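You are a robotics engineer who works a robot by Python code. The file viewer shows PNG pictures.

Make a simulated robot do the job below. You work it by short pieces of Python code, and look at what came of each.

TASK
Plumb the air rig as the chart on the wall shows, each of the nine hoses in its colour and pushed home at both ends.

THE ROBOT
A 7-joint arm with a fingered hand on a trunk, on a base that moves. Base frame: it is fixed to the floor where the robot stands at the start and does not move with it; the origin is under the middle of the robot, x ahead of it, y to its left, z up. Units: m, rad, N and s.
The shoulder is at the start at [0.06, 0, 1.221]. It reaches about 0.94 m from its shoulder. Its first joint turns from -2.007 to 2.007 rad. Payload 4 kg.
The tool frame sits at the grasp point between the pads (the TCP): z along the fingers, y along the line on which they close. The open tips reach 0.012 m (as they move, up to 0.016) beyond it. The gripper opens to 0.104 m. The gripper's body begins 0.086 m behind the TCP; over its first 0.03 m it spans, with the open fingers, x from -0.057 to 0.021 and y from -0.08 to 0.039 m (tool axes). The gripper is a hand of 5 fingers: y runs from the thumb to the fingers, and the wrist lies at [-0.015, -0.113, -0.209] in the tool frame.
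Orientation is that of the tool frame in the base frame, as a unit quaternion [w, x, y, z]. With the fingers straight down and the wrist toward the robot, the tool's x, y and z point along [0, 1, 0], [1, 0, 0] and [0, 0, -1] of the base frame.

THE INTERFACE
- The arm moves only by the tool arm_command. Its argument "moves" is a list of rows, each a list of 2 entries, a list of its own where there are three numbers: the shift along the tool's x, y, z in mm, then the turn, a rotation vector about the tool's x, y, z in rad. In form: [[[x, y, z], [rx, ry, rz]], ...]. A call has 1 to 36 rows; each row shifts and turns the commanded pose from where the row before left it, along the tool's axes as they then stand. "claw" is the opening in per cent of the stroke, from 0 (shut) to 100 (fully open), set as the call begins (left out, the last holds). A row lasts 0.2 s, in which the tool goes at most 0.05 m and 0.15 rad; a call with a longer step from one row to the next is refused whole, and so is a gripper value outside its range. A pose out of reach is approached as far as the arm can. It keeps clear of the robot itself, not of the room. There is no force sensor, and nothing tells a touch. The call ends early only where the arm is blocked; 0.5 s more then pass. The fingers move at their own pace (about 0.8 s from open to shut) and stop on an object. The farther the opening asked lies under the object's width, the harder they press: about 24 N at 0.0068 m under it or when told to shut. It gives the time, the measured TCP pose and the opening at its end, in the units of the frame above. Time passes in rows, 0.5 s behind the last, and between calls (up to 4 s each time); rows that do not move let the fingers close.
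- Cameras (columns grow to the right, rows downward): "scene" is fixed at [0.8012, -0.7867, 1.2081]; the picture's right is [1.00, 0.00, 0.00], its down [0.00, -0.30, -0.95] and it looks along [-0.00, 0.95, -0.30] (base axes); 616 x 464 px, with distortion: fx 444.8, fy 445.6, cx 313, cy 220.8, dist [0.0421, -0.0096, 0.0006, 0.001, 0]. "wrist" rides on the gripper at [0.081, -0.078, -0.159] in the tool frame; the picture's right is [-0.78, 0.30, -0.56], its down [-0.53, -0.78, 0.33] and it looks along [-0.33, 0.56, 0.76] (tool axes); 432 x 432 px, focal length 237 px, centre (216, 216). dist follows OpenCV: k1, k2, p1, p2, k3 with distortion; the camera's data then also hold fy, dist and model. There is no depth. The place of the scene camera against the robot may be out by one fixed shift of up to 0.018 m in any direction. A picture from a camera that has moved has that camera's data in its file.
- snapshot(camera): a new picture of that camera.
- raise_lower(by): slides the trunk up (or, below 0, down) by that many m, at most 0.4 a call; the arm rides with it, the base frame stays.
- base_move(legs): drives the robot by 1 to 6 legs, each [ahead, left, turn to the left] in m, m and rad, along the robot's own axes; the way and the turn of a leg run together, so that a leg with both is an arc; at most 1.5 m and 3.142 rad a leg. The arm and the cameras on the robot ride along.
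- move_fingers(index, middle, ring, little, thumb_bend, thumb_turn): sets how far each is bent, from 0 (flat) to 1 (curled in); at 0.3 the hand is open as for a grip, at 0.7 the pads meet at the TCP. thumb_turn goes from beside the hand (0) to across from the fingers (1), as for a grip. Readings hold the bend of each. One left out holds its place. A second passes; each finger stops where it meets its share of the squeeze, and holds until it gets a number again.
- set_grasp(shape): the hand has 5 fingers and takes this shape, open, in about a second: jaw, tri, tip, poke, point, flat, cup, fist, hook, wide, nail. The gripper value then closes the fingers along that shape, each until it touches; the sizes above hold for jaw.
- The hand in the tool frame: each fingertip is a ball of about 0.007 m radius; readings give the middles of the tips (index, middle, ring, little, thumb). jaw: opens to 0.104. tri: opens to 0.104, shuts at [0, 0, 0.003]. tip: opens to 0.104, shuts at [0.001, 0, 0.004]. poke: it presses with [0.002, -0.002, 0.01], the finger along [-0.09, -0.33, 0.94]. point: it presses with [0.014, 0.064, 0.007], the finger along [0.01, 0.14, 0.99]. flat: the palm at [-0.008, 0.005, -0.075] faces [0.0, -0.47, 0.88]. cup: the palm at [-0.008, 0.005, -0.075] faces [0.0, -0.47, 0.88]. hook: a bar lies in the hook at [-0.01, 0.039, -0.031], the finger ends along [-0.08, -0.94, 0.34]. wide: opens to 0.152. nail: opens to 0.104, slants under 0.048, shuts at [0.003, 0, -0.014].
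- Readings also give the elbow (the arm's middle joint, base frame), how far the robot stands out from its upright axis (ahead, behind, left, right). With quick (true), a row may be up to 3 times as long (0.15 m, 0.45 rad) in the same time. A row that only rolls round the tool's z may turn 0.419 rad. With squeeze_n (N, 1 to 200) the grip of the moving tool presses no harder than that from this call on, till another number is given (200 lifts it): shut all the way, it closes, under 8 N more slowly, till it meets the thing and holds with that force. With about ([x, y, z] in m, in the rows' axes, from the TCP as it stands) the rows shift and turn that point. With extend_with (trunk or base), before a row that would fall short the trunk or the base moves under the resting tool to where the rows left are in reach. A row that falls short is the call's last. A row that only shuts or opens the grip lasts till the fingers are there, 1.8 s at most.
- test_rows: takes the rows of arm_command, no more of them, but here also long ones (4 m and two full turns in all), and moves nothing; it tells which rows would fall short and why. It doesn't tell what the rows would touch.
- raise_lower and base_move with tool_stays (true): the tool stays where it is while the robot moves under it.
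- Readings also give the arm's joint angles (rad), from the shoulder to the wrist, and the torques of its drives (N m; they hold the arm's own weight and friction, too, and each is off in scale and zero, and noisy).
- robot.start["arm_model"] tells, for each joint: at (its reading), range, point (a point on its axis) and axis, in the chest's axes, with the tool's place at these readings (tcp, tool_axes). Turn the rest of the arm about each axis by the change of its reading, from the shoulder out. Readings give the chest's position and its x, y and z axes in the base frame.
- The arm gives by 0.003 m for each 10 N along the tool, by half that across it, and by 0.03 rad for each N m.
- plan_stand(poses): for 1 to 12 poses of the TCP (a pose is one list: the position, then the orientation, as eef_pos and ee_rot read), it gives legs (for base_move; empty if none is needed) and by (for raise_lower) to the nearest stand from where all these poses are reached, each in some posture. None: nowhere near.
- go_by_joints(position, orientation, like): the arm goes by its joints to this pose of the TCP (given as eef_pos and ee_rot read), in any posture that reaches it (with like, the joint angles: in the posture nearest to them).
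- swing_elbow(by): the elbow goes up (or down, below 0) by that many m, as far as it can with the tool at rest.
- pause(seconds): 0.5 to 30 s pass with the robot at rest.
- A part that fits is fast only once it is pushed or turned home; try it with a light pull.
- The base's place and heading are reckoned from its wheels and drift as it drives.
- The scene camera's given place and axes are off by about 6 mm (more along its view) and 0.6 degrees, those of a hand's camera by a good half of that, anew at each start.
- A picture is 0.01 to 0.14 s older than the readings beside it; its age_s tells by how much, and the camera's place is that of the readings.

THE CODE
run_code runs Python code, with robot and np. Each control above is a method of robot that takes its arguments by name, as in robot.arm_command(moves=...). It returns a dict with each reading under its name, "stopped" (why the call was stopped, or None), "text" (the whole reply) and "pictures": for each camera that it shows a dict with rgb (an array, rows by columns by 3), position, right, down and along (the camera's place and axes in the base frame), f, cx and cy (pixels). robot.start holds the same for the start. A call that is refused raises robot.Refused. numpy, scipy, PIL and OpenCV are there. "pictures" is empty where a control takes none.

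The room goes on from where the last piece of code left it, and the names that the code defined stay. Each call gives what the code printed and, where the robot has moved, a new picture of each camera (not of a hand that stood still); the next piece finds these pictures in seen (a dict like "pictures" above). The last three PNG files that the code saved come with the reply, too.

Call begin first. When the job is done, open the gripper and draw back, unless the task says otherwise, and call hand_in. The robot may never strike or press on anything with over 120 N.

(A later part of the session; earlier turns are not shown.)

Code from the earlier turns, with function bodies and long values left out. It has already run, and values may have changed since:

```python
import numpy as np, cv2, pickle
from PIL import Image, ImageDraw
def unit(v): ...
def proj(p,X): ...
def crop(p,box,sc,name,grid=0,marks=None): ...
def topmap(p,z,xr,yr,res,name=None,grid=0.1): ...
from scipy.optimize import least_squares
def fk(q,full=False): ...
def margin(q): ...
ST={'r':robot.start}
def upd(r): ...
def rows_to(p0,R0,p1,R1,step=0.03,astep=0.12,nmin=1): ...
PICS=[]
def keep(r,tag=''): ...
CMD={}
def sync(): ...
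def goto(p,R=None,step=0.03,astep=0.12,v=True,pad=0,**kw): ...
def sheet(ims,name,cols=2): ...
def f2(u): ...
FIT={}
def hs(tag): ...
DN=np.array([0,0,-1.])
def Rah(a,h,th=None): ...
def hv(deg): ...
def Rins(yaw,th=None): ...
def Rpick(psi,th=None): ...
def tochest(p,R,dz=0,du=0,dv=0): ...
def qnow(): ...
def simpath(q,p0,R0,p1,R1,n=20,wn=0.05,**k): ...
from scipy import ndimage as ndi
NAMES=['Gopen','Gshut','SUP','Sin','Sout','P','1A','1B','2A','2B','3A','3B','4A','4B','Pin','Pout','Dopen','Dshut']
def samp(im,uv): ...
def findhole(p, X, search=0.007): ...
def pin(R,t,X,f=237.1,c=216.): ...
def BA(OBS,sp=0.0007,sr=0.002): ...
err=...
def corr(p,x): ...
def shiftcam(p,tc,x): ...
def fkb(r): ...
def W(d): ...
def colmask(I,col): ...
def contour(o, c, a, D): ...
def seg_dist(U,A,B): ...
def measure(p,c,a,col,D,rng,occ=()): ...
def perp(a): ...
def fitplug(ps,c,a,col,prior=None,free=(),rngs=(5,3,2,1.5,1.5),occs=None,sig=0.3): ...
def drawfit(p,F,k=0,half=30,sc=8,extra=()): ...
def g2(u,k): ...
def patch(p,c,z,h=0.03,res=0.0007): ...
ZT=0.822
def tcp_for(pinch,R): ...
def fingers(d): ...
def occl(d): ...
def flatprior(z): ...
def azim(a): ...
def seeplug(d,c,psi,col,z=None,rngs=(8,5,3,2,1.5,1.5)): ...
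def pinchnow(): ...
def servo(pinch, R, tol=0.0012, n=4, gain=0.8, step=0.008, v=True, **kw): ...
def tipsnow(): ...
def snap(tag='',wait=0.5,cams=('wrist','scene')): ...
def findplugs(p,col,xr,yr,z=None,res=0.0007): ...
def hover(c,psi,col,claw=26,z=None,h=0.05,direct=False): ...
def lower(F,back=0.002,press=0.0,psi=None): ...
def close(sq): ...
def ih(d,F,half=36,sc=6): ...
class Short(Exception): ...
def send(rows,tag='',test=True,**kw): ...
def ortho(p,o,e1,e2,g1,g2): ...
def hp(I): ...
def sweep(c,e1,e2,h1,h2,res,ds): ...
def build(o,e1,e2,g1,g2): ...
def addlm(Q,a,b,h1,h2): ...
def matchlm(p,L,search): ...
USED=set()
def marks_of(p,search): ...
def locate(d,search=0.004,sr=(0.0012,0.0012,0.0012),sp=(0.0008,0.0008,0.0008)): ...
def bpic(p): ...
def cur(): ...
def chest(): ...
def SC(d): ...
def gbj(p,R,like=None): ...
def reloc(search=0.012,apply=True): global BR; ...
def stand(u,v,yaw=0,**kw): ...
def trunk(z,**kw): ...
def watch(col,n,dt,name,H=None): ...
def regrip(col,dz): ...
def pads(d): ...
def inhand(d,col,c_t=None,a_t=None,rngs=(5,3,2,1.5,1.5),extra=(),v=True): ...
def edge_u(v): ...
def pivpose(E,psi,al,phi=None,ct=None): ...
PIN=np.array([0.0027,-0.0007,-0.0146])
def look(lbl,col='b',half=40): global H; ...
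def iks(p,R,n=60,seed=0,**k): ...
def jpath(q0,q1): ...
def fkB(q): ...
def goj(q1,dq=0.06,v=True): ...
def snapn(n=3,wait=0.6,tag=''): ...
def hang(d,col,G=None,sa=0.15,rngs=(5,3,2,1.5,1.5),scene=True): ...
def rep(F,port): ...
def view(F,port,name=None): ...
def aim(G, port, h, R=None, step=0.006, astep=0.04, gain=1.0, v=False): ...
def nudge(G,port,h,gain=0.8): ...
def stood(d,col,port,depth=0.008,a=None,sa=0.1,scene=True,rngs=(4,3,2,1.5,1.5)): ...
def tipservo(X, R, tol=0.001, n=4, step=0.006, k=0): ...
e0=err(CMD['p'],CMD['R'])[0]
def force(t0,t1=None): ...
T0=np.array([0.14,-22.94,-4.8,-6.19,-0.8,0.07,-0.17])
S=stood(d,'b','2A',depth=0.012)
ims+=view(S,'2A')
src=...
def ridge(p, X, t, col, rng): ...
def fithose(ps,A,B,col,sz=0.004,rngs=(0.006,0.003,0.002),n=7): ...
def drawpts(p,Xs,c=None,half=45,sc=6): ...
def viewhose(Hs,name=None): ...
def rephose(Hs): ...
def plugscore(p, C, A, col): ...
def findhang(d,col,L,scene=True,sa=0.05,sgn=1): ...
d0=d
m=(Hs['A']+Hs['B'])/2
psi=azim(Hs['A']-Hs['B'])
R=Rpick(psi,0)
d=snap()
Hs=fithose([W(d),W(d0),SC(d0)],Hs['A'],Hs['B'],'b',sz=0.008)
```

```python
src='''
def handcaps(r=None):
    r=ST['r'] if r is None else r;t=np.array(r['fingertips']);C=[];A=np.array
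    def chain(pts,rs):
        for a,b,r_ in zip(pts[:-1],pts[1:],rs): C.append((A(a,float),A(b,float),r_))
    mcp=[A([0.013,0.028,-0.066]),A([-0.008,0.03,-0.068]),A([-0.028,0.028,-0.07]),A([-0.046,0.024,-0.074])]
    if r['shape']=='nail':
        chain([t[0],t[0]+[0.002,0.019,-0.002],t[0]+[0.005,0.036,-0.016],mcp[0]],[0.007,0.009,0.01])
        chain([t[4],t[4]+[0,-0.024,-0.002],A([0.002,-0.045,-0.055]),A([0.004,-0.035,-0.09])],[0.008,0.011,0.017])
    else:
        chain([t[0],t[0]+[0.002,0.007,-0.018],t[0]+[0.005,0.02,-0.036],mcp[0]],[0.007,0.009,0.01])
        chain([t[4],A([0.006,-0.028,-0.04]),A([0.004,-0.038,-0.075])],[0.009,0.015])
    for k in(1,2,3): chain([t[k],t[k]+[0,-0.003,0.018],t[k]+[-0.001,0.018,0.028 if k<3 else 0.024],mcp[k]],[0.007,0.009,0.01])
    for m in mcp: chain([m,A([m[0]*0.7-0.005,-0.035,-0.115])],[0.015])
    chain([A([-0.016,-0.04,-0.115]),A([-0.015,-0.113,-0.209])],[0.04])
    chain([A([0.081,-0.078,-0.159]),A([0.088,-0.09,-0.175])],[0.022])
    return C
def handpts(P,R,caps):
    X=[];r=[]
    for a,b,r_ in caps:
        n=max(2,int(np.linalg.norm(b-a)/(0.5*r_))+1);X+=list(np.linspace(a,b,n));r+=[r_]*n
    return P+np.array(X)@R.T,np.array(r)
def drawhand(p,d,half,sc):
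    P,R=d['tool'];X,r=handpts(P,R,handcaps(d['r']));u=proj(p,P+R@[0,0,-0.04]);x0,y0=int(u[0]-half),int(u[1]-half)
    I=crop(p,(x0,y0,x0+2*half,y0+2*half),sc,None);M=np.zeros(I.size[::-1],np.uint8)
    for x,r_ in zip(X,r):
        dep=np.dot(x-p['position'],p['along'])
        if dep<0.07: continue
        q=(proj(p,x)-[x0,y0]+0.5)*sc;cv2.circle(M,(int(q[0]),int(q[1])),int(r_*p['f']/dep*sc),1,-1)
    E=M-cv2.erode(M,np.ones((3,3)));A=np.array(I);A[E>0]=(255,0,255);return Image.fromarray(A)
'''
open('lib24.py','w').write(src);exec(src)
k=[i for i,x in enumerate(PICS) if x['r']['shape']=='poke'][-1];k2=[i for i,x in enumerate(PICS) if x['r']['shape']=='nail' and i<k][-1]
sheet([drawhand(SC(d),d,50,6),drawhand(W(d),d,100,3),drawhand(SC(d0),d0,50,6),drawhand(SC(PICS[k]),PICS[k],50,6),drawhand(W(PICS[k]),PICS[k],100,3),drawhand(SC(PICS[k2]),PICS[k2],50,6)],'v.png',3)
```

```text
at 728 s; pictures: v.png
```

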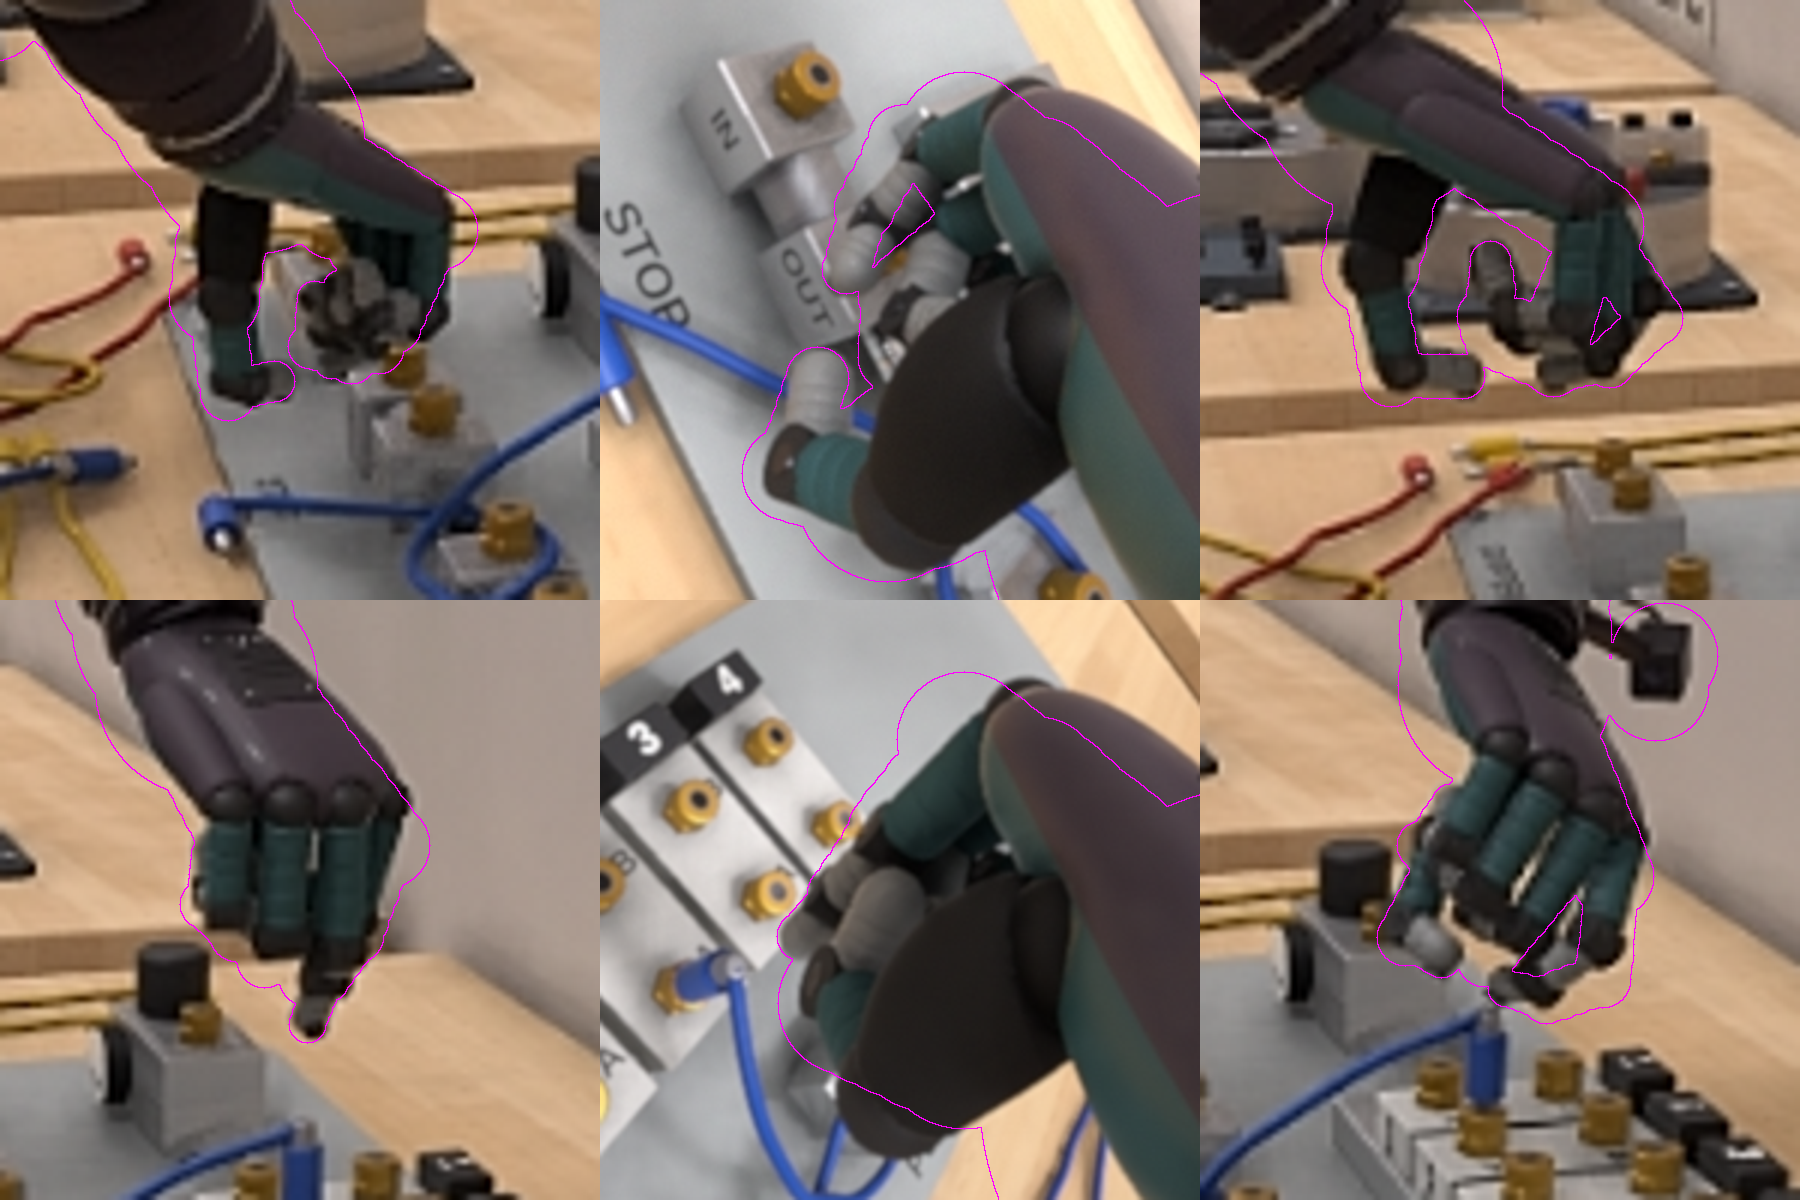

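```python
src=open('lib24.py').read().replace("A([0.013,0.028,-0.066]),A([-0.008,0.03,-0.068]),A([-0.028,0.028,-0.07]),A([-0.046,0.024,-0.074])","A([0.013,0.028,-0.076]),A([-0.008,0.03,-0.076]),A([-0.028,0.028,-0.078]),A([-0.046,0.024,-0.082])").replace("[0.005,0.036,-0.016],mcp[0]],[0.007,0.009,0.01]","[0.005,0.034,-0.016],mcp[0]],[0.007,0.008,0.009]").replace("[0,-0.024,-0.002],A([0.002,-0.045,-0.055]),A([0.004,-0.035,-0.09])],[0.008,0.011,0.017]","[0,-0.021,-0.002],A([0.002,-0.044,-0.055]),A([0.004,-0.035,-0.09])],[0.0075,0.009,0.014]").replace("-0.035,-0.115])],[0.015]","-0.035,-0.115])],[0.013]")
src+='''
def obst(X):
    o={}
    def box(n,u0,u1,v0,v1,z1):
        q=np.maximum(np.maximum([u0,v0,0]-X,X-[u1,v1,z1]),-1);o[n]=np.linalg.norm(np.maximum(q,0),axis=1)+np.minimum(q.max(1),0)
    def cyl(n,c,r,z1):
        q=np.stack([np.linalg.norm(X[:,:2]-c[:2],axis=1)-r,X[:,2]-z1],1);o[n]=np.linalg.norm(np.maximum(q,0),axis=1)+np.minimum(q.max(1),0)
    box('bench',0.475,1.2,-0.69,0.555,ZT);box('plate',0.733,1.025,-0.485,0.355,0.832);box('wall',1.19,1.5,-2,2,3)
    for n in NAMES:
        c=FIT[n];cyl('fit'+n,c,0.0105,c[2])
        if n in USED: cyl('plug'+n,c,0.0075,c[2]+0.035)
        if c[0]<0.85: box('blk'+n,c[0]-0.021,c[0]+0.021,c[1]-0.021,c[1]+0.021,0.866)
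    for a,b in(('Gopen','Gshut'),('Sin','Sout'),('Pin','Pout'),('Dopen','Dshut')): box('tube'+a,FIT[a][0]-0.014,FIT[a][0]+0.014,FIT[b][1]-0.06,FIT[a][1],0.862)
    box('valves',0.884,0.975,-0.188,0.02,0.875);box('sol',0.972,1.0,-0.188,0.02,0.895);box('Pblk',0.88,1.003,-0.192,0.078,0.853)
    box('supply',0.905,0.97,0.185,0.30,0.88);cyl('knob',np.array([0.945,0.26]),0.02,0.925)
    return o
def clear(P,R,skip=(),caps=None,k=3):
    X,r=handpts(P,R,handcaps() if caps is None else caps);o=obst(X)
    L=sorted((round(float((v-r).min()*1000),1),n) for n,v in o.items() if n not in skip);return L[:k]
'''
open('lib24.py','w').write(src);exec(src)
t=unit(Hs['A']-Hs['B']);g=(Hs['A']+Hs['B'])/2+0.009*t;print(g)
for ps_,th in((126,0),(126,-0.25),(138,-0.25),(145,-0.25)):
    R=Rpick(ps_,th);print(ps_,th,clear(tcp_for(g,R),R,k=5))
R=Rpick(136,-0.2)
goto(tcp_for(g+[0,0,0.035],R),R,step=0.015,v=False)
servo(g+[0,0,0.011],R,tol=0.0015,n=2)
d1=d;d=snap();H2=fithose([W(d),W(d1),SC(d0)],Hs['A']+0.008*t,Hs['B']+0.015*t,'b',sz=0.003);rephose(H2)
i_,t_=fingers(d);sheet([drawpts(W(d),[g,i_,t_,H2['A'],H2['B']]),drawpts(SC(d),[g,i_,t_],half=27,sc=10)],'v.png')
```

```text
[0.7388 0.0389 0.8382]
126 0 [(-1.5, 'plate'), (1.7, 'blkSin'), (4.2, 'blkSout'), (8.5, 'bench'), (8.7, 'tubeSin')]
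126 -0.25 [(-1.8, 'plate'), (3.8, 'blkSin'), (8.2, 'bench'), (10.8, 'tubeSin'), (11.6, 'blkSout')]
138 -0.25 [(-1.8, 'plate'), (8.0, 'blkSout'), (8.2, 'bench'), (12.4, 'blkSin'), (15.3, 'fitSout')]
145 -0.25 [(-1.8, 'plate'), (6.6, 'blkSout'), (8.2, 'bench'), (14.1, 'tubeSin'), (14.6, 'fitSout')]
servo [0.7388 0.0389 0.8492] err [-0.5 -1.2 -0.1] [-0.001 -0.002 -0.006] tries 1 open 0.0176
hose mid [0.7375 0.0409 0.8372] h 15.2 psi(to plug) 130.0 rise -16.6 [7, 6, 7] cost 0.87
at 732 s; pictures: scene, wrist, v.png
```

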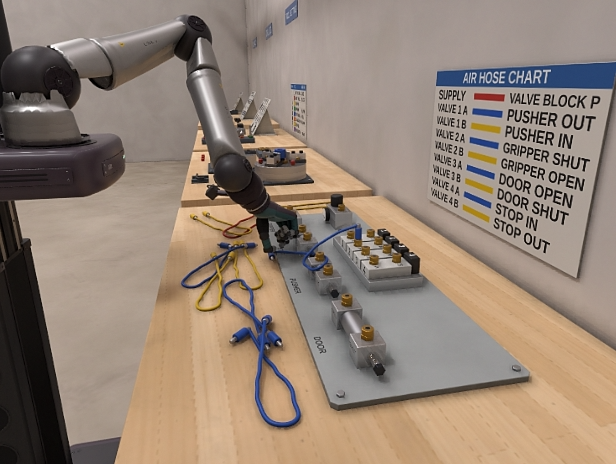

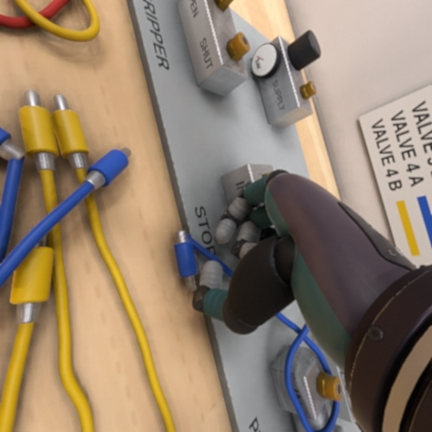

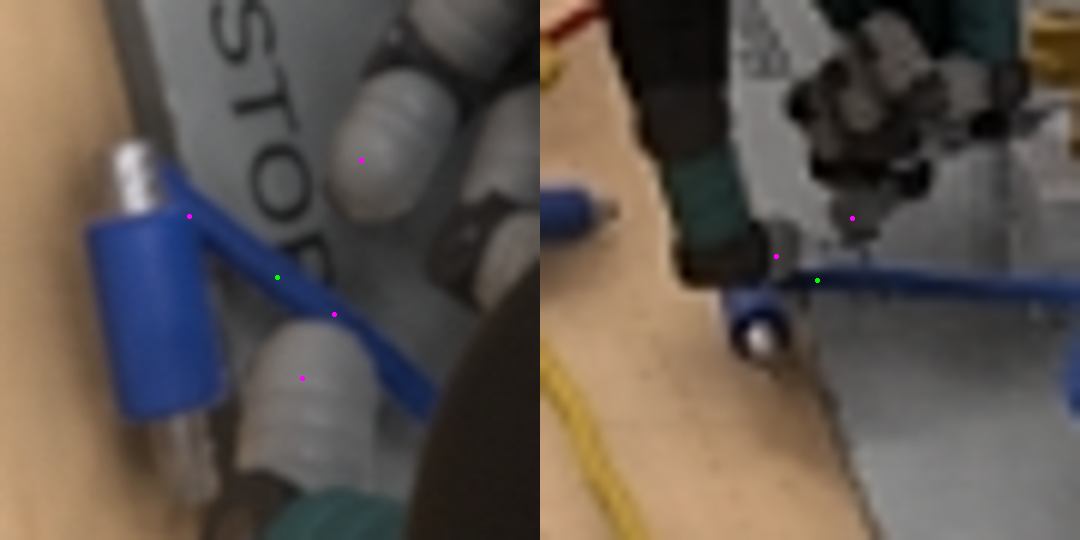

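```python
g=(Hs['A']+Hs['B'])/2+0.002*t;print(g,clear(tcp_for(g,R),R,k=4))
servo(g+[0,0,0.008],R,tol=0.0015,n=2)
servo(g+[0,0,-0.0005],R,tol=0.0015,n=1,step=0.003)
close(5)
d=snap();i_,t_=fingers(d);ims=[drawpts(W(d),[g,i_,t_])]
goto(CMD['p']+[0,0,0.016],step=0.004,v=False)
goto(CMD['p']+[0,0,0.045],step=0.008,v=False)
d=snap();i_,t_=fingers(d);ims+=[drawpts(W(d),[pinchnow(),i_,t_],half=54,sc=5),drawpts(SC(d),[pinchnow()],half=54,sc=5)];sheet(ims,'v.png',3)
```

```text
[0.7428 0.0334 0.8399] [(-0.0, 'plate'), (3.7, 'blkSout'), (6.5, 'blkSin'), (10.0, 'bench')]
servo [0.7428 0.0334 0.8479] err [ 1.   0.9 -0.4] [-0.001 -0.002 -0.006] tries 0 open 0.0176
servo [0.7428 0.0334 0.8394] err [-1.4  0.3 -1.1] [-0.004 -0.006  0.   ] tries 0 open 0.0176
closed 0.0 [0.0042, 0.0031, -0.0128] [0.0017, -0.0129, -0.0153]
at 741 s; pictures: scene, wrist, v.png
```

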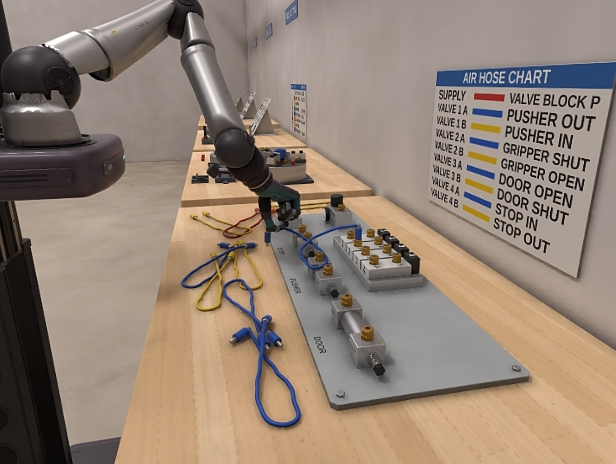

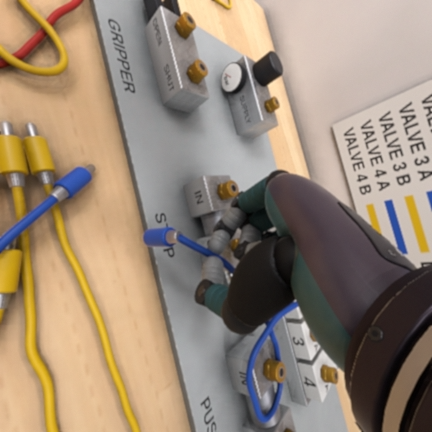

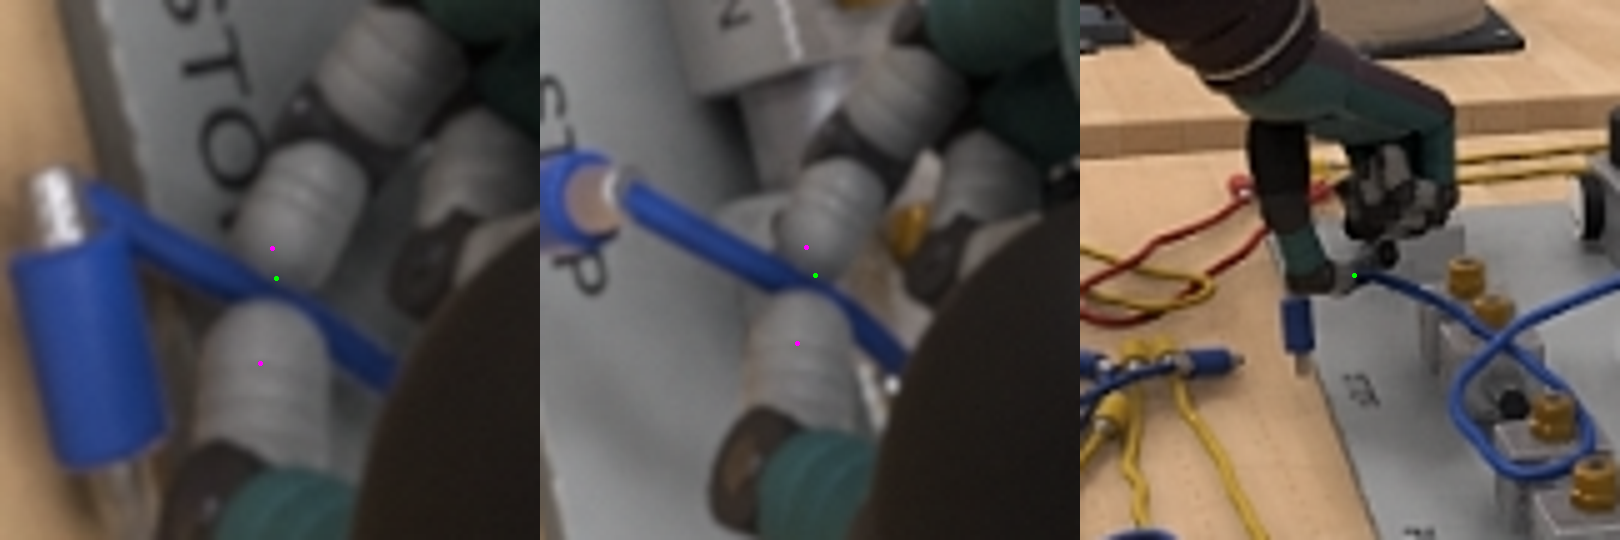

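```python
G=findhang(d,'b',0.032);print(G['score'],G['top_t'],G['n'],G['cost'],G['a'])
R=Rpick(136,0)
goto(tcp_for([0.765,0.0,0.99],R),R,step=0.012)
d=snap();ims=[crop(d['scene'],(240,130,420,300),4,None)]
goto(tcp_for([0.79,-0.02,1.07],R),R,step=0.012)
d=snap();ims+=[crop(d['scene'],(240,130,420,300),4,None)];sheet(ims,'v.png')
```

```text
1.2745461607785362 [ 0.0348 -0.0044 -0.0137] [28, 29] 0.5882254769855776 [ 0.0111  0.022  -0.9997]
goto [ 0.7674 -0.0014  0.9754] err [ 0.7 -0.1 -1. ] [ 0.001 -0.003 -0.007] q [-0.63  0.93 -0.91  2.02 -1.31 -1.07  0.92] open 0.0
goto [ 0.7924 -0.0214  1.0554] err [ 1.2 -0.4  0.3] [ 0.001 -0.003 -0.007] q [-0.65  0.79 -1.05  1.92 -1.55 -1.12  1.13] open 0.0
at 752 s; pictures: scene, wrist, v.png
```

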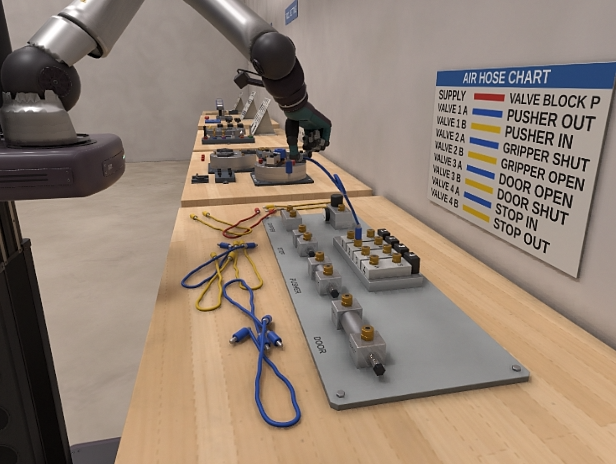

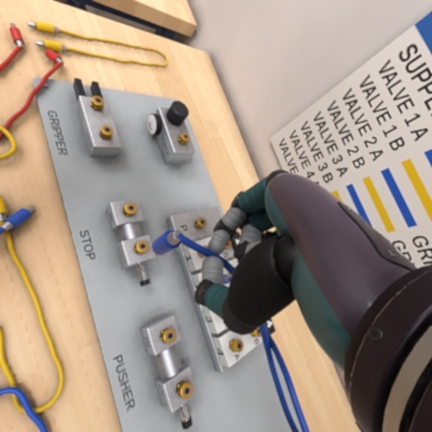

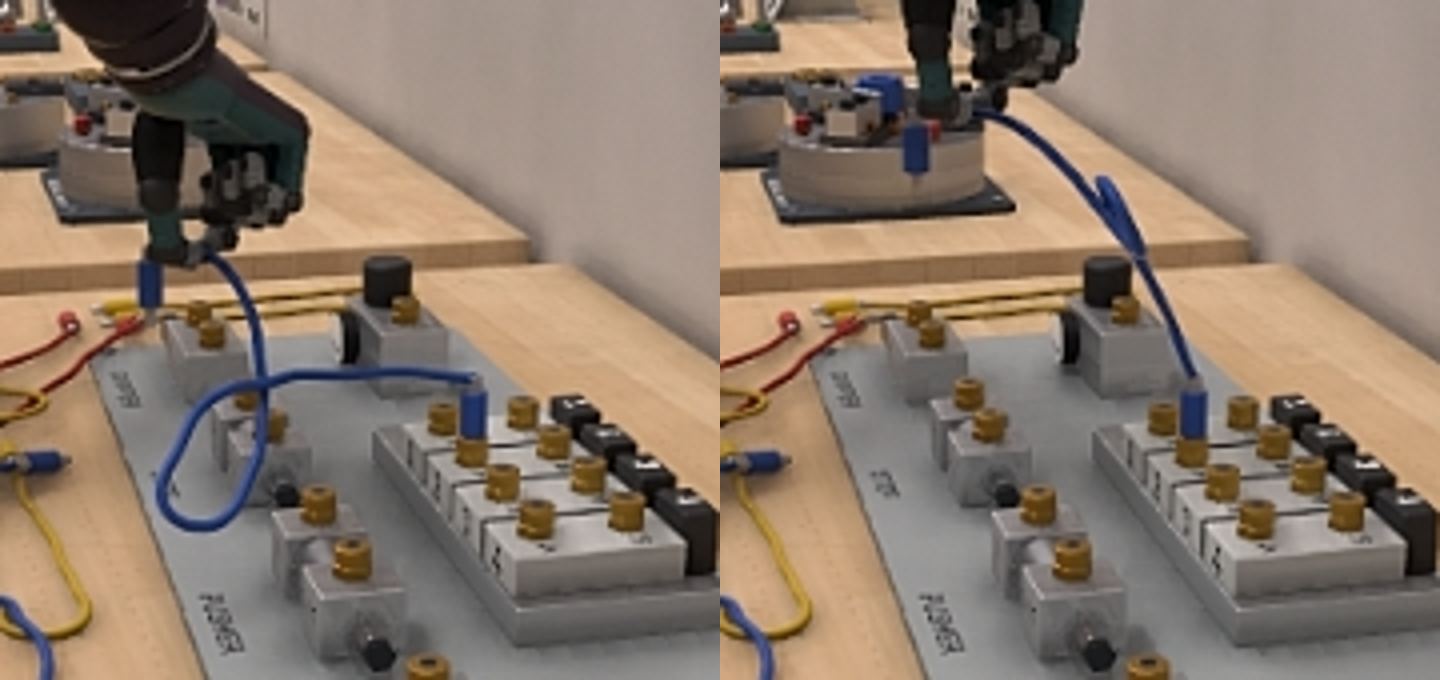

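```python
ims=[]
for pt in([0.72,0.12,1.04],[0.66,0.24,1.01],[0.64,0.28,1.0]):
    R=Rpick(130,0);goto(tcp_for(pt,R),R,step=0.015)
    d=snap();ims+=[crop(d['scene'],(190,130,420,300),3,None)];print(np.linalg.norm(pinchnow()-FIT['2A']-[0,0,0.03]))
sheet(ims,'v.png')
```

```text
goto [0.7223 0.1184 1.0254] err [3.1 3.2 1.3] [ 0.003  0.001 -0.005] q [-1.11  0.71 -1.    2.16 -1.28 -0.76  1.24] open 0.0
0.2837775173674721
goto [0.6623 0.2384 0.9954] err [ 1.2 -0.5 -2.2] [ 0.003  0.001 -0.005] q [-1.43  0.76 -0.88  2.16 -1.01 -0.52  1.31] open 0.0
0.39459935948720964
goto [0.6423 0.2784 0.9854] err [ 3.1 -1.5 -0. ] [ 0.003  0.001 -0.005] q [-1.5   0.79 -0.83  2.12 -0.95 -0.44  1.37] open 0.0
0.43429588443681577
at 762 s; pictures: scene, wrist, v.png
```

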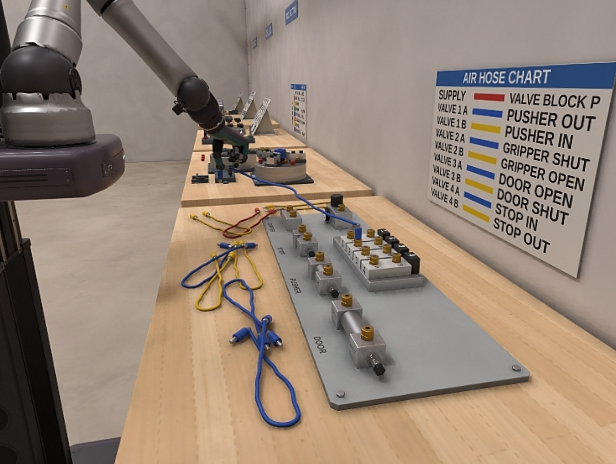

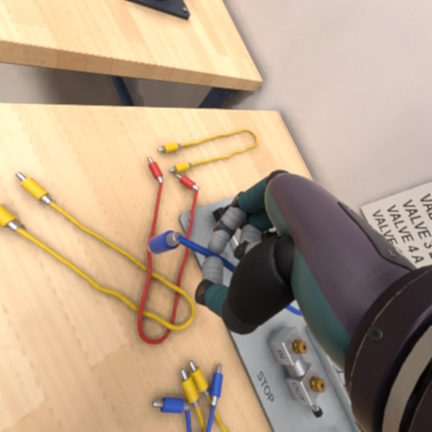

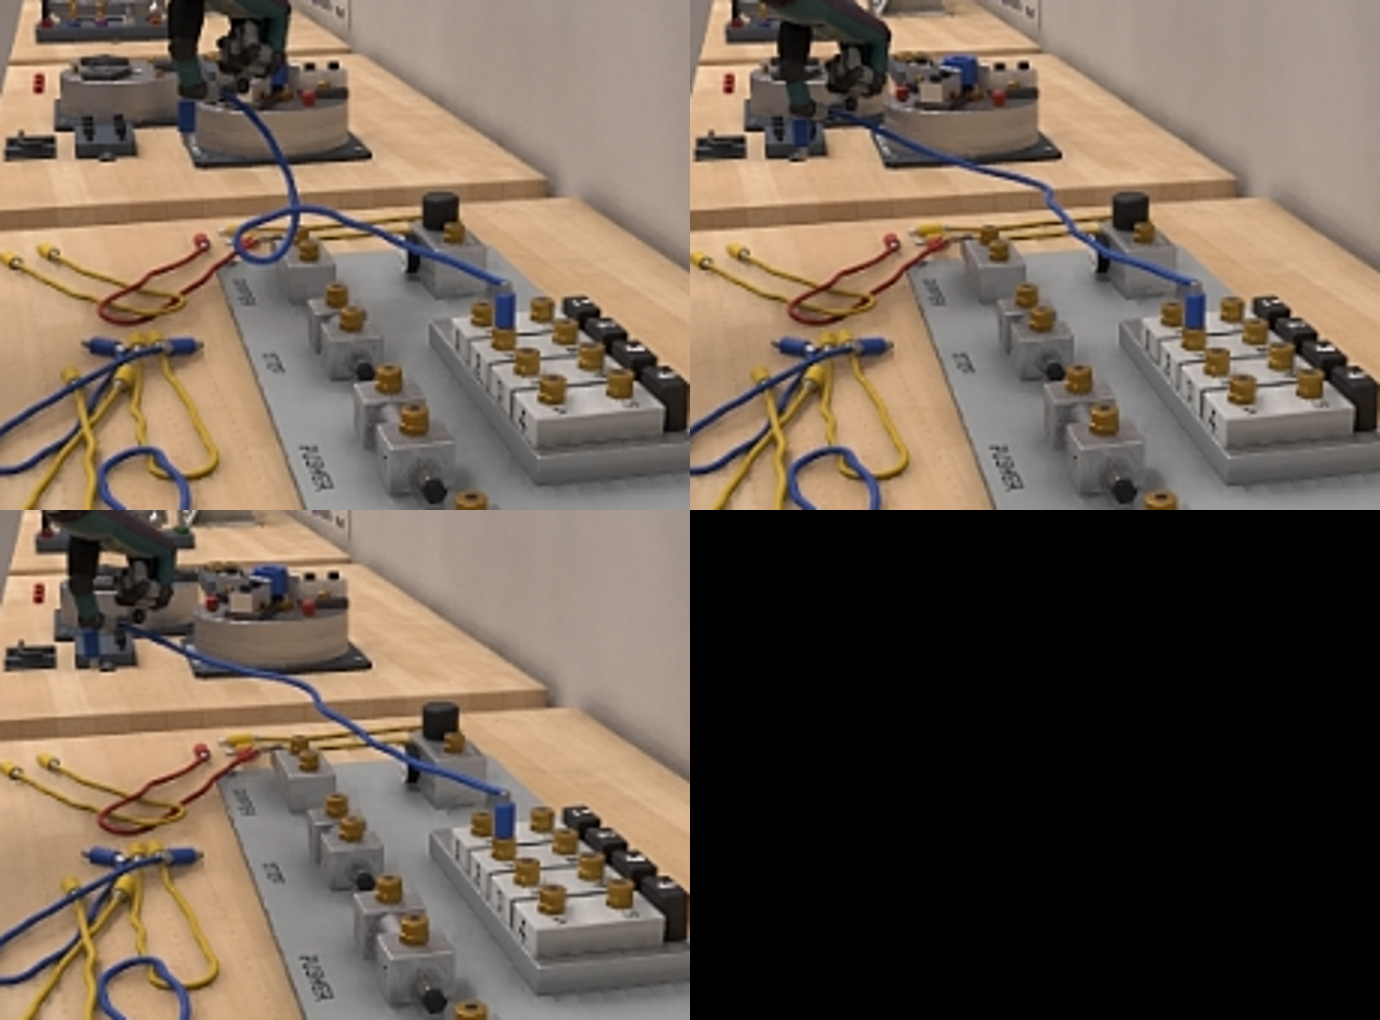

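```python
def over(G,port,h,R):
    # TCP pose that puts the hanging plug's tip h above the port
    return FIT[port]+[0,0,h+0.0472]-R@G['top_t']
G=findhang(snap(),'b',0.032);print(G['score'],G['top_t'],G['n'],G['cost'],G['a'])
R=Rpick(95,-0.1);goto(tcp_for([0.69,0.22,0.99],R),R,step=0.012,astep=0.08)
R=Rpick(55,-0.3);p=over(G,'Gshut',0.025,R);print(clear(p-[0,0,0.033],R))
goto(p+[0,0,0.02],R,step=0.012,astep=0.08)
goto(p,R,step=0.006,v=False)
d=snapn();G=findhang(d,'b',0.032);rep(G,'Gshut');view(G,'Gshut','v.png')
```

```text
1.1341352506327673 [ 0.0352 -0.0059 -0.0145] [25, 31] 0.39608316064955545 [ 0.0061 -0.008  -1.    ]
goto [0.6911 0.2159 0.9757] err [ 3.2 -0.3  0.4] [ 0.003  0.001 -0.004] q [-1.4   0.79 -0.71  2.05 -0.78  0.08  1.6 ] open 0.0
[(44.2, 'fitGshut'), (58.0, 'blkGshut'), (61.4, 'tubeGopen')]
goto [0.7902 0.1862 0.9724] err [ 0.6 -1.1 -0.4] [-0.    -0.005 -0.006] q [-1.    0.98 -0.43  1.46 -0.44  0.91  1.54] open 0.0
tip-port [-2.   1.7 24.8] centre [-2.1  1.6] lean deg [0.2 0.4] top_t [ 33.9  -9.7 -13.9] [36, 35] lm 17 cost 0.21 sd [0.1 0.2 0.3]
at 775 s; pictures: scene, wrist, v.png
```

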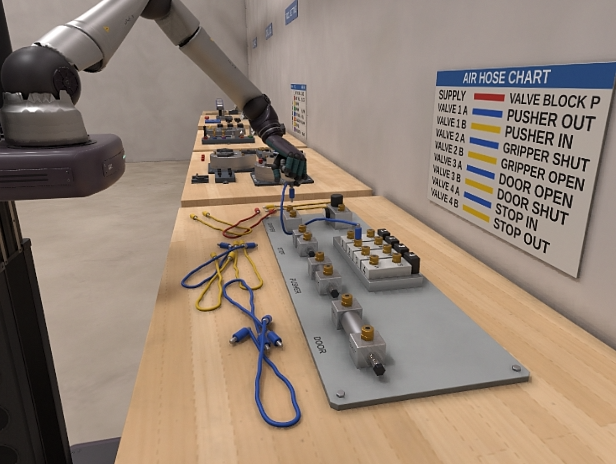

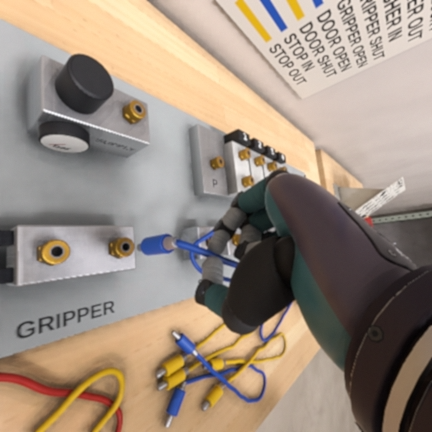

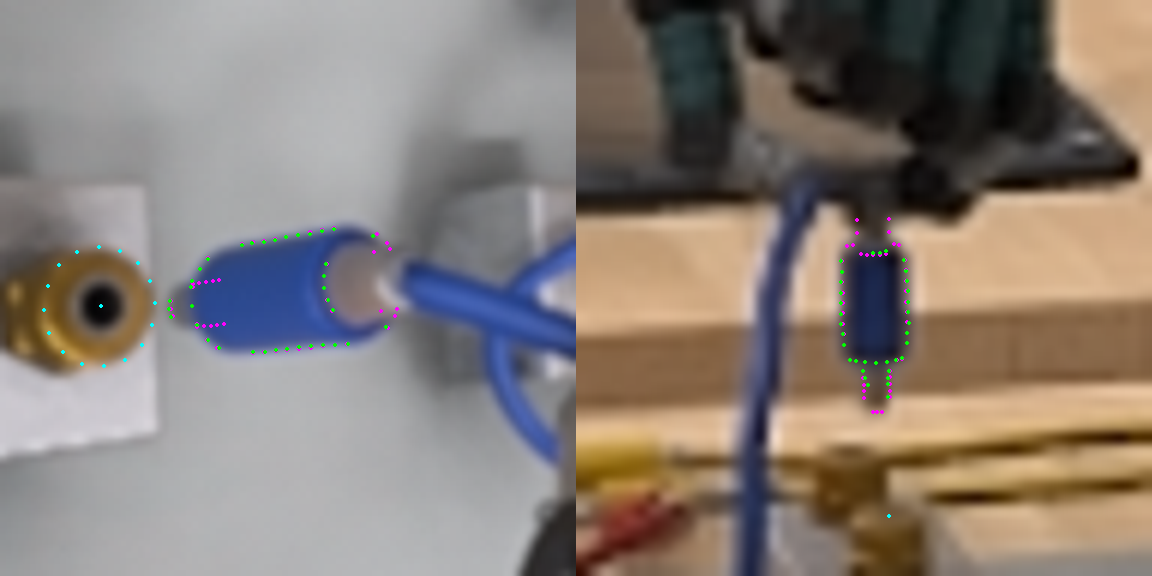

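```python
src='''
def land(G,col,port,scene=True,tries=3,tol=1.1):
    ims=[]
    def look(sa):
        d=snapn(2);F=hang(d,col,G,sa=sa,scene=scene);rep(F,port);F['d']=d;return F
    e=lambda:(G['tip']-FIT[port])*1000
    def good(): return G['n'][0]>=16 and G['cost']<1.5 and (not scene or G['n'][1]>=10)
    for k in range(tries):
        if e()[2]>12: nudge(G,port,0.008,gain=0.9);G=look(0.04)
        for i in range(4):
            if not good() or np.linalg.norm(e()[:2])>12: print('poor fit');G['ok']=False;G['ims']=ims+view(G,port);return G
            if i and np.linalg.norm(e()[:2])<tol and e()[2]<5.5: break
            nudge(G,port,0.0035,gain=0.8);G=look(0.04)
        ims+=view(G,port)
        nudge(G,port,-0.005,gain=0.5);G=look(0.15)
        if e()[2]<-2.5 and np.linalg.norm(e()[:2])<4:
            top=G['c']-0.022*G['a'];s_=(FIT[port]-top)*[0.6,0.6,0];s_[2]=-0.0092-e()[2]/1000
            goto(CMD['p']+s_,step=0.002,v=False);G=look(0.15)
            if e()[2]>-6.8: goto(CMD['p']+[0,0,-0.003],step=0.002,v=False);G=look(0.15)
            G['ok']=e()[2]<-6;G['ims']=ims+view(G,port);return G
        print('missed');ims+=view(G,port)
        goto(CMD['p']+[0,0,0.011],step=0.003,v=False);G['a']=DN;G=look(0.04)
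    G['ok']=False;G['ims']=ims;return G
def small(ims,name,cols=4,s=432): sheet([i.resize((s,s)) for i in ims],name,cols)
'''
open('lib25.py','w').write(src);exec(src)
G=land(G,'b','Gshut');print(G['ok']);small(G['ims'],'v.png')
```

```text
tip-port [ 0.4 -0.2  8.3] centre [ 0.3 -0.4] lean deg [0.2 0.6] top_t [ 33.9  -9.6 -13.7] [34, 30] lm 17 cost 0.23 sd [0.1 0.3 0.4]
tip-port [-1.3  0.6  2.9] centre [-1.3 -0. ] lean deg [-0.   1.3] top_t [ 33.7  -9.3 -13.2] [35, 36] lm 16 cost 0.31 sd [0.1 0.2 0.3]
tip-port [ 0.2 -0.5  3.2] centre [ 0.3 -1.1] lean deg [-0.3  1.5] top_t [ 33.7  -9.3 -13.2] [37, 35] lm 16 cost 0.22 sd [0.1 0.3 0.3]
tip-port [ 2.1  1.2 -0.8] centre [1.5 0.5] lean deg [1.4 1.7] top_t [ 33.3 -10.1 -16.8] [36, 32] lm 16 cost 0.30 sd [0.1 0.3 0.4]
missed
tip-port [2.5 1.  7.5] centre [2.5 0.7] lean deg [-0.1  0.8] top_t [ 33.9  -9.8 -14.3] [36, 33] lm 17 cost 0.42 sd [0.1 0.3 0.4]
tip-port [-1.1 -0.6  1.3] centre [-1.1 -1.4] lean deg [0.1 1.9] top_t [ 33.5  -9.2 -12.6] [35, 36] lm 16 cost 0.31 sd [0.1 0.3 0.4]
tip-port [-0.8  0.1  4.7] centre [-0.7 -0.7] lean deg [-0.1  1.7] top_t [ 33.7  -9.5 -13.3] [37, 42] lm 16 cost 0.33 sd [0.1 0.3 0.3]
tip-port [-0.2  1.2 -1.8] centre [ 0.6 -0. ] lean deg [-1.7  2.8] top_t [ 33.6  -9.6 -17.4] [36, 27] lm 16 cost 0.22 sd [0.1 0.3 0.4]
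missed
tip-port [-0.4  0.3  5.8] centre [-0.3 -0.2] lean deg [-0.2  1.3] top_t [ 33.7  -9.5 -13.6] [34, 34] lm 16 cost 0.26 sd [0.1 0.3 0.3]
tip-port [ 0.  -0.6  3.5] centre [ 0.1 -1.2] lean deg [-0.2  1.5] top_t [ 33.6  -9.3 -13. ] [37, 37] lm 16 cost 0.23 sd [0.1 0.3 0.3]
tip-port [-0.1  1.1 -1.9] centre [0.1 0.4] lean deg [-0.4  1.6] top_t [ 33.5  -9.7 -16.4] [36, 28] lm 17 cost 0.27 sd [0.1 0.3 0.4]
missed
tip-port [0.2 1.2 5.7] centre [0.2 0.5] lean deg [0.  1.7] top_t [ 33.8  -9.7 -14. ] [37, 33] lm 16 cost 0.27 sd [0.1 0.3 0.3]
False
at 798 s; pictures: scene, wrist, v.png
```

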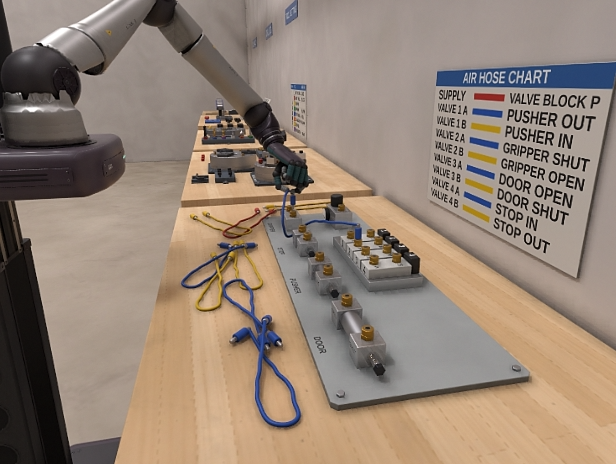

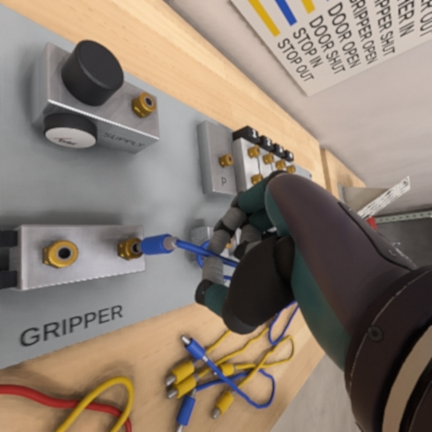

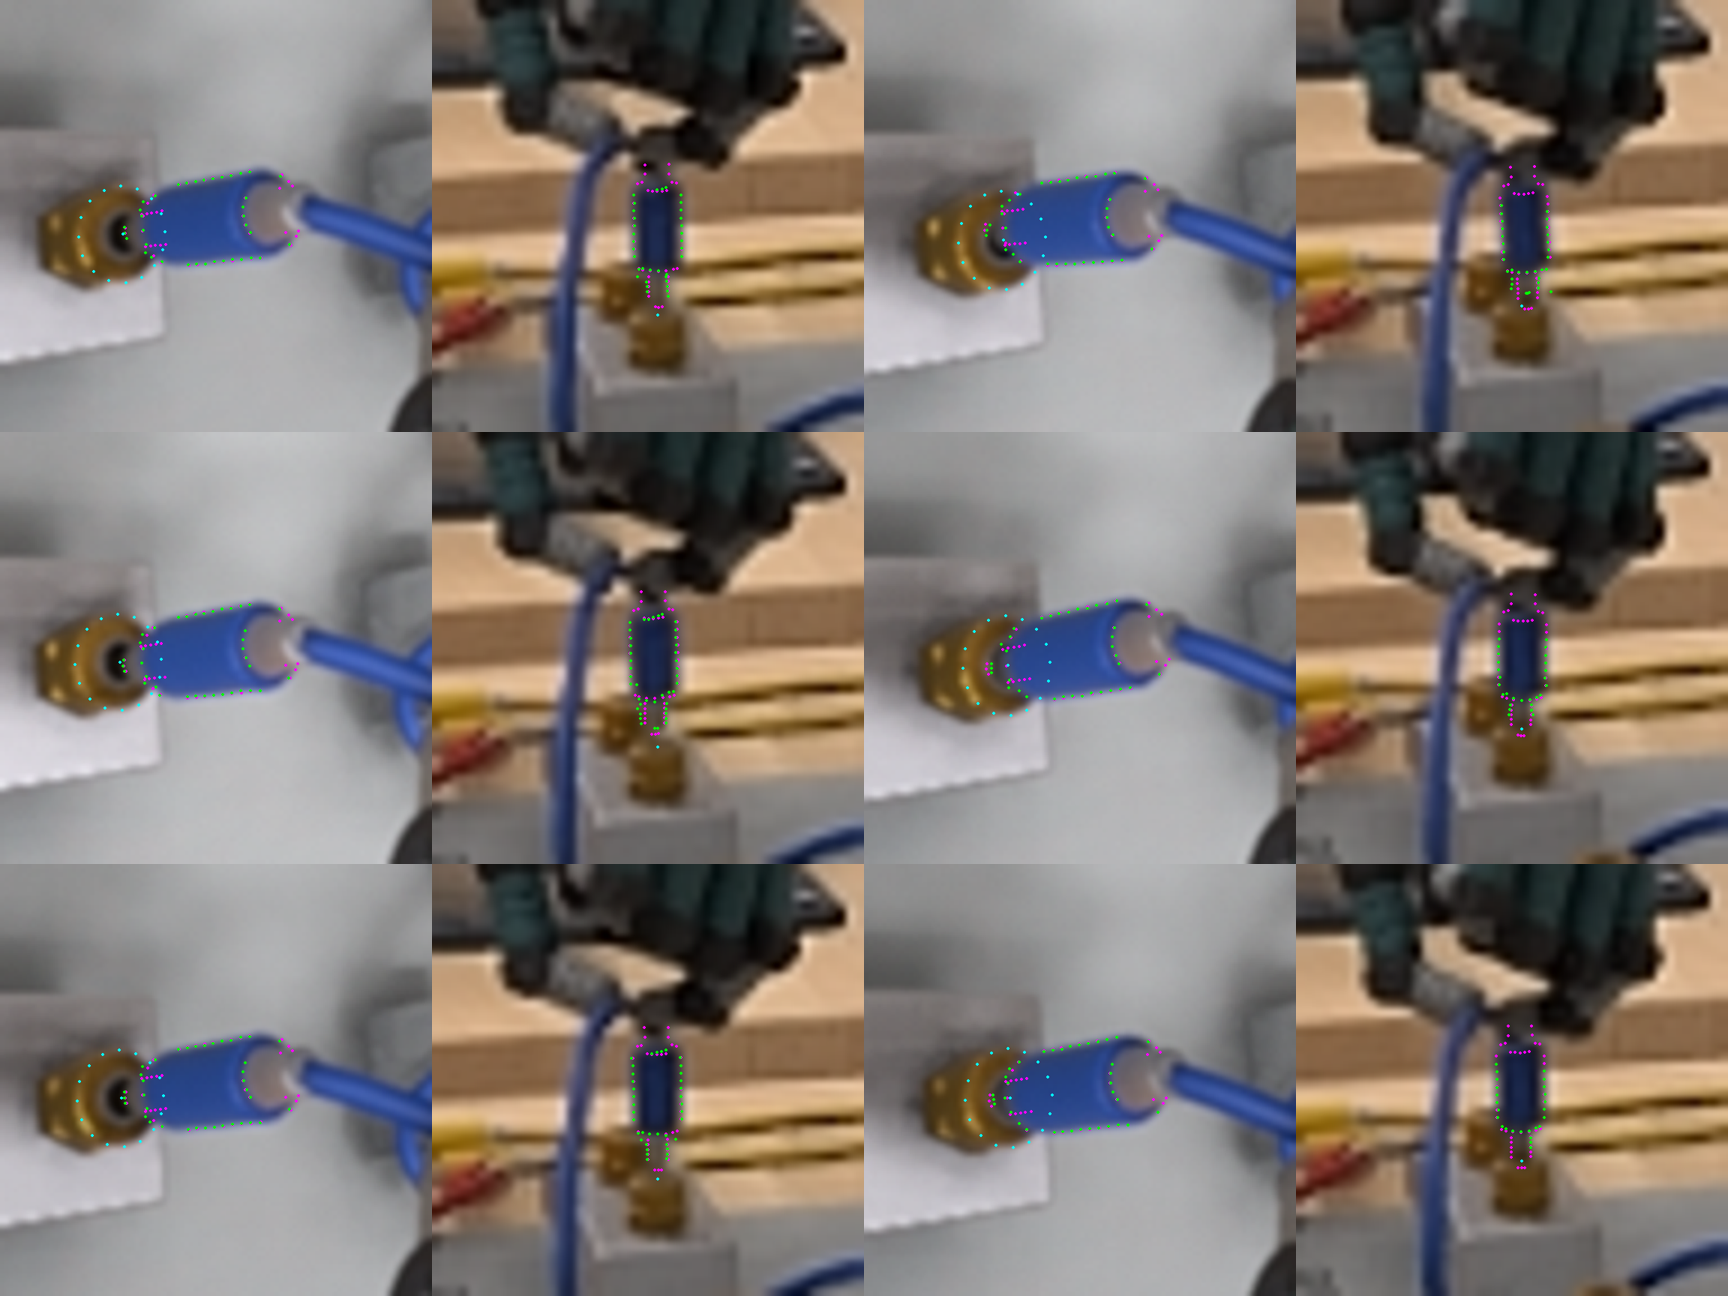

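```python
def look(sa,col='b',port='Gshut',scene=True):
    global G
    d=snapn(2);G=hang(d,col,G,sa=sa,scene=scene);rep(G,port);G['d']=d
def wiggle(r,n=8,dz=0):
    p0=CMD['p'].copy();R=CMD['R'];pts=[p0+r*hv(360*k/n)+[0,0,dz*k/n] for k in range(n+1)]+[p0+[0,0,dz]];rows=[];p=p0
    for q_ in pts: rows.append([(R.T@(q_-p)*1000).tolist(),[0,0,0]]);p=q_
    send(rows)
nudge(G,'Gshut',0.003,gain=0.8);look(0.04)
nudge(G,'Gshut',-0.006,gain=0.5);look(0.15);ims=view(G,'Gshut')
wiggle(0.005);look(0.15);ims+=view(G,'Gshut')
small(ims,'v.png')
```

```text
tip-port [-0.1 -0.5  2. ] centre [-0.  -1.4] lean deg [-0.2  2.1] top_t [ 33.5  -9.2 -12.8] [36, 39] lm 16 cost 0.26 sd [0.1 0.3 0.3]
tip-port [-0.1  1.4 -1.9] centre [0.  0.2] lean deg [-0.2  2.6] top_t [ 33.4  -9.6 -16.6] [37, 29] lm 16 cost 0.27 sd [0.1 0.3 0.4]
tip-port [-0.1  1.5 -2. ] centre [ 0.8 -0.1] lean deg [-2.2  3.7] top_t [ 33.6  -9.1 -16.5] [37, 28] lm 16 cost 0.23 sd [0.1 0.3 0.4]
at 804 s; pictures: scene, wrist, v.png
```

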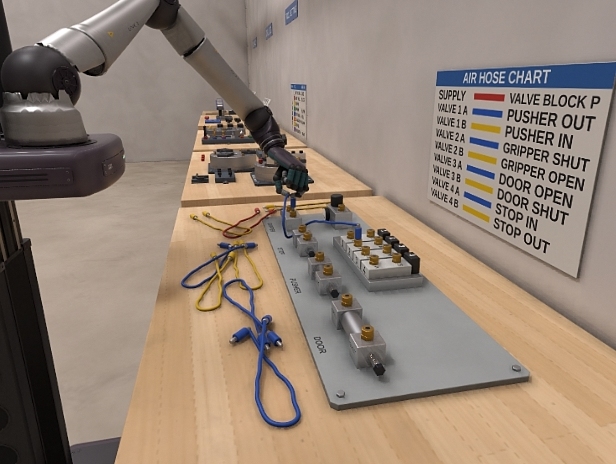

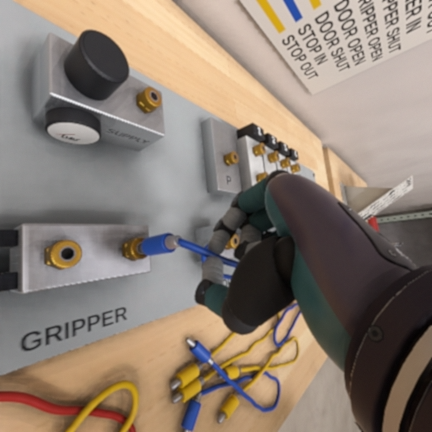

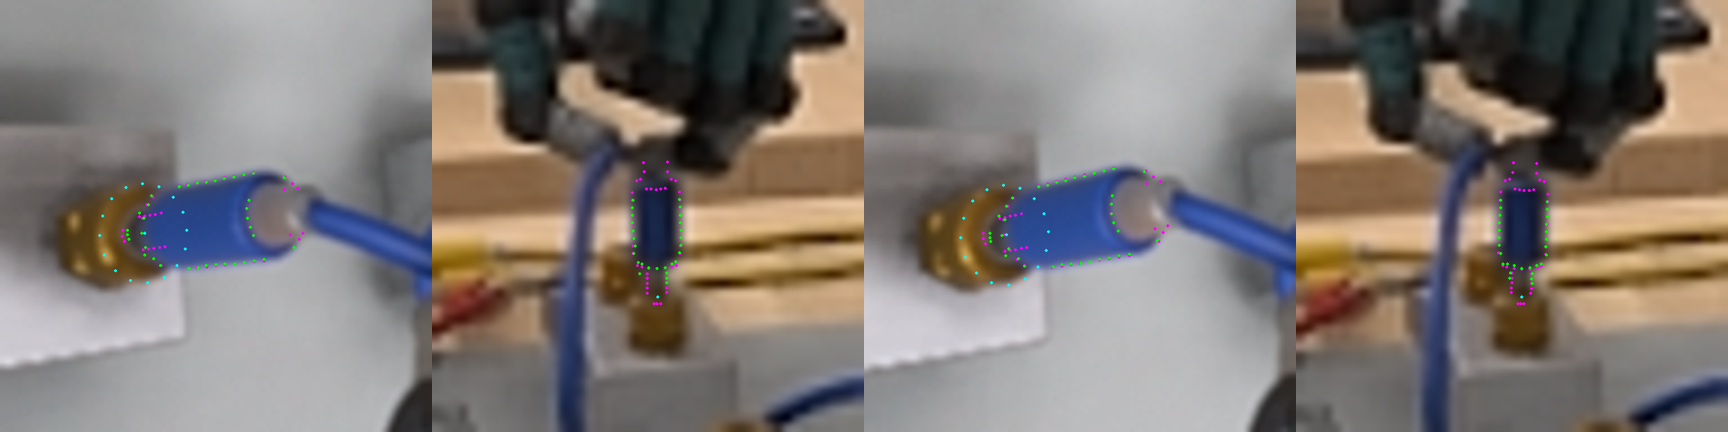

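```python
ims=[]
goto(CMD['p']+[-0.001,0.001,0],v=False)
for k in range(3):
    goto(CMD['p']+[0,0,-0.004],step=0.002,v=False);G['top_t']=G['top_t']+CMD['R'].T@[0,0,0.003];look(0.15);ims+=view(G,'Gshut')
    if (G['tip']-FIT['Gshut'])[2]<-0.0065: break
small(ims,'v.png')
```

```text
tip-port [ 0.   1.7 -2.1] centre [-0.7  1. ] lean deg [1.6 1.7] top_t [ 32.9 -10.3 -21.1] [37, 25] lm 14 cost 0.26 sd [0.1 0.3 0.4]
tip-port [-0.   1.4 -2.7] centre [-1.2  1.6] lean deg [ 2.7 -0.5] top_t [ 31.9 -10.9 -24.7] [37, 20] lm 14 cost 0.23 sd [0.1 0.3 0.4]
tip-port [ 0.1  1.5 -2.5] centre [-1.   1.9] lean deg [ 2.4 -0.9] top_t [ 31.  -11.3 -27.8] [37, 18] lm 13 cost 0.25 sd [0.1 0.3 0.4]
at 810 s; pictures: scene, wrist, v.png
```

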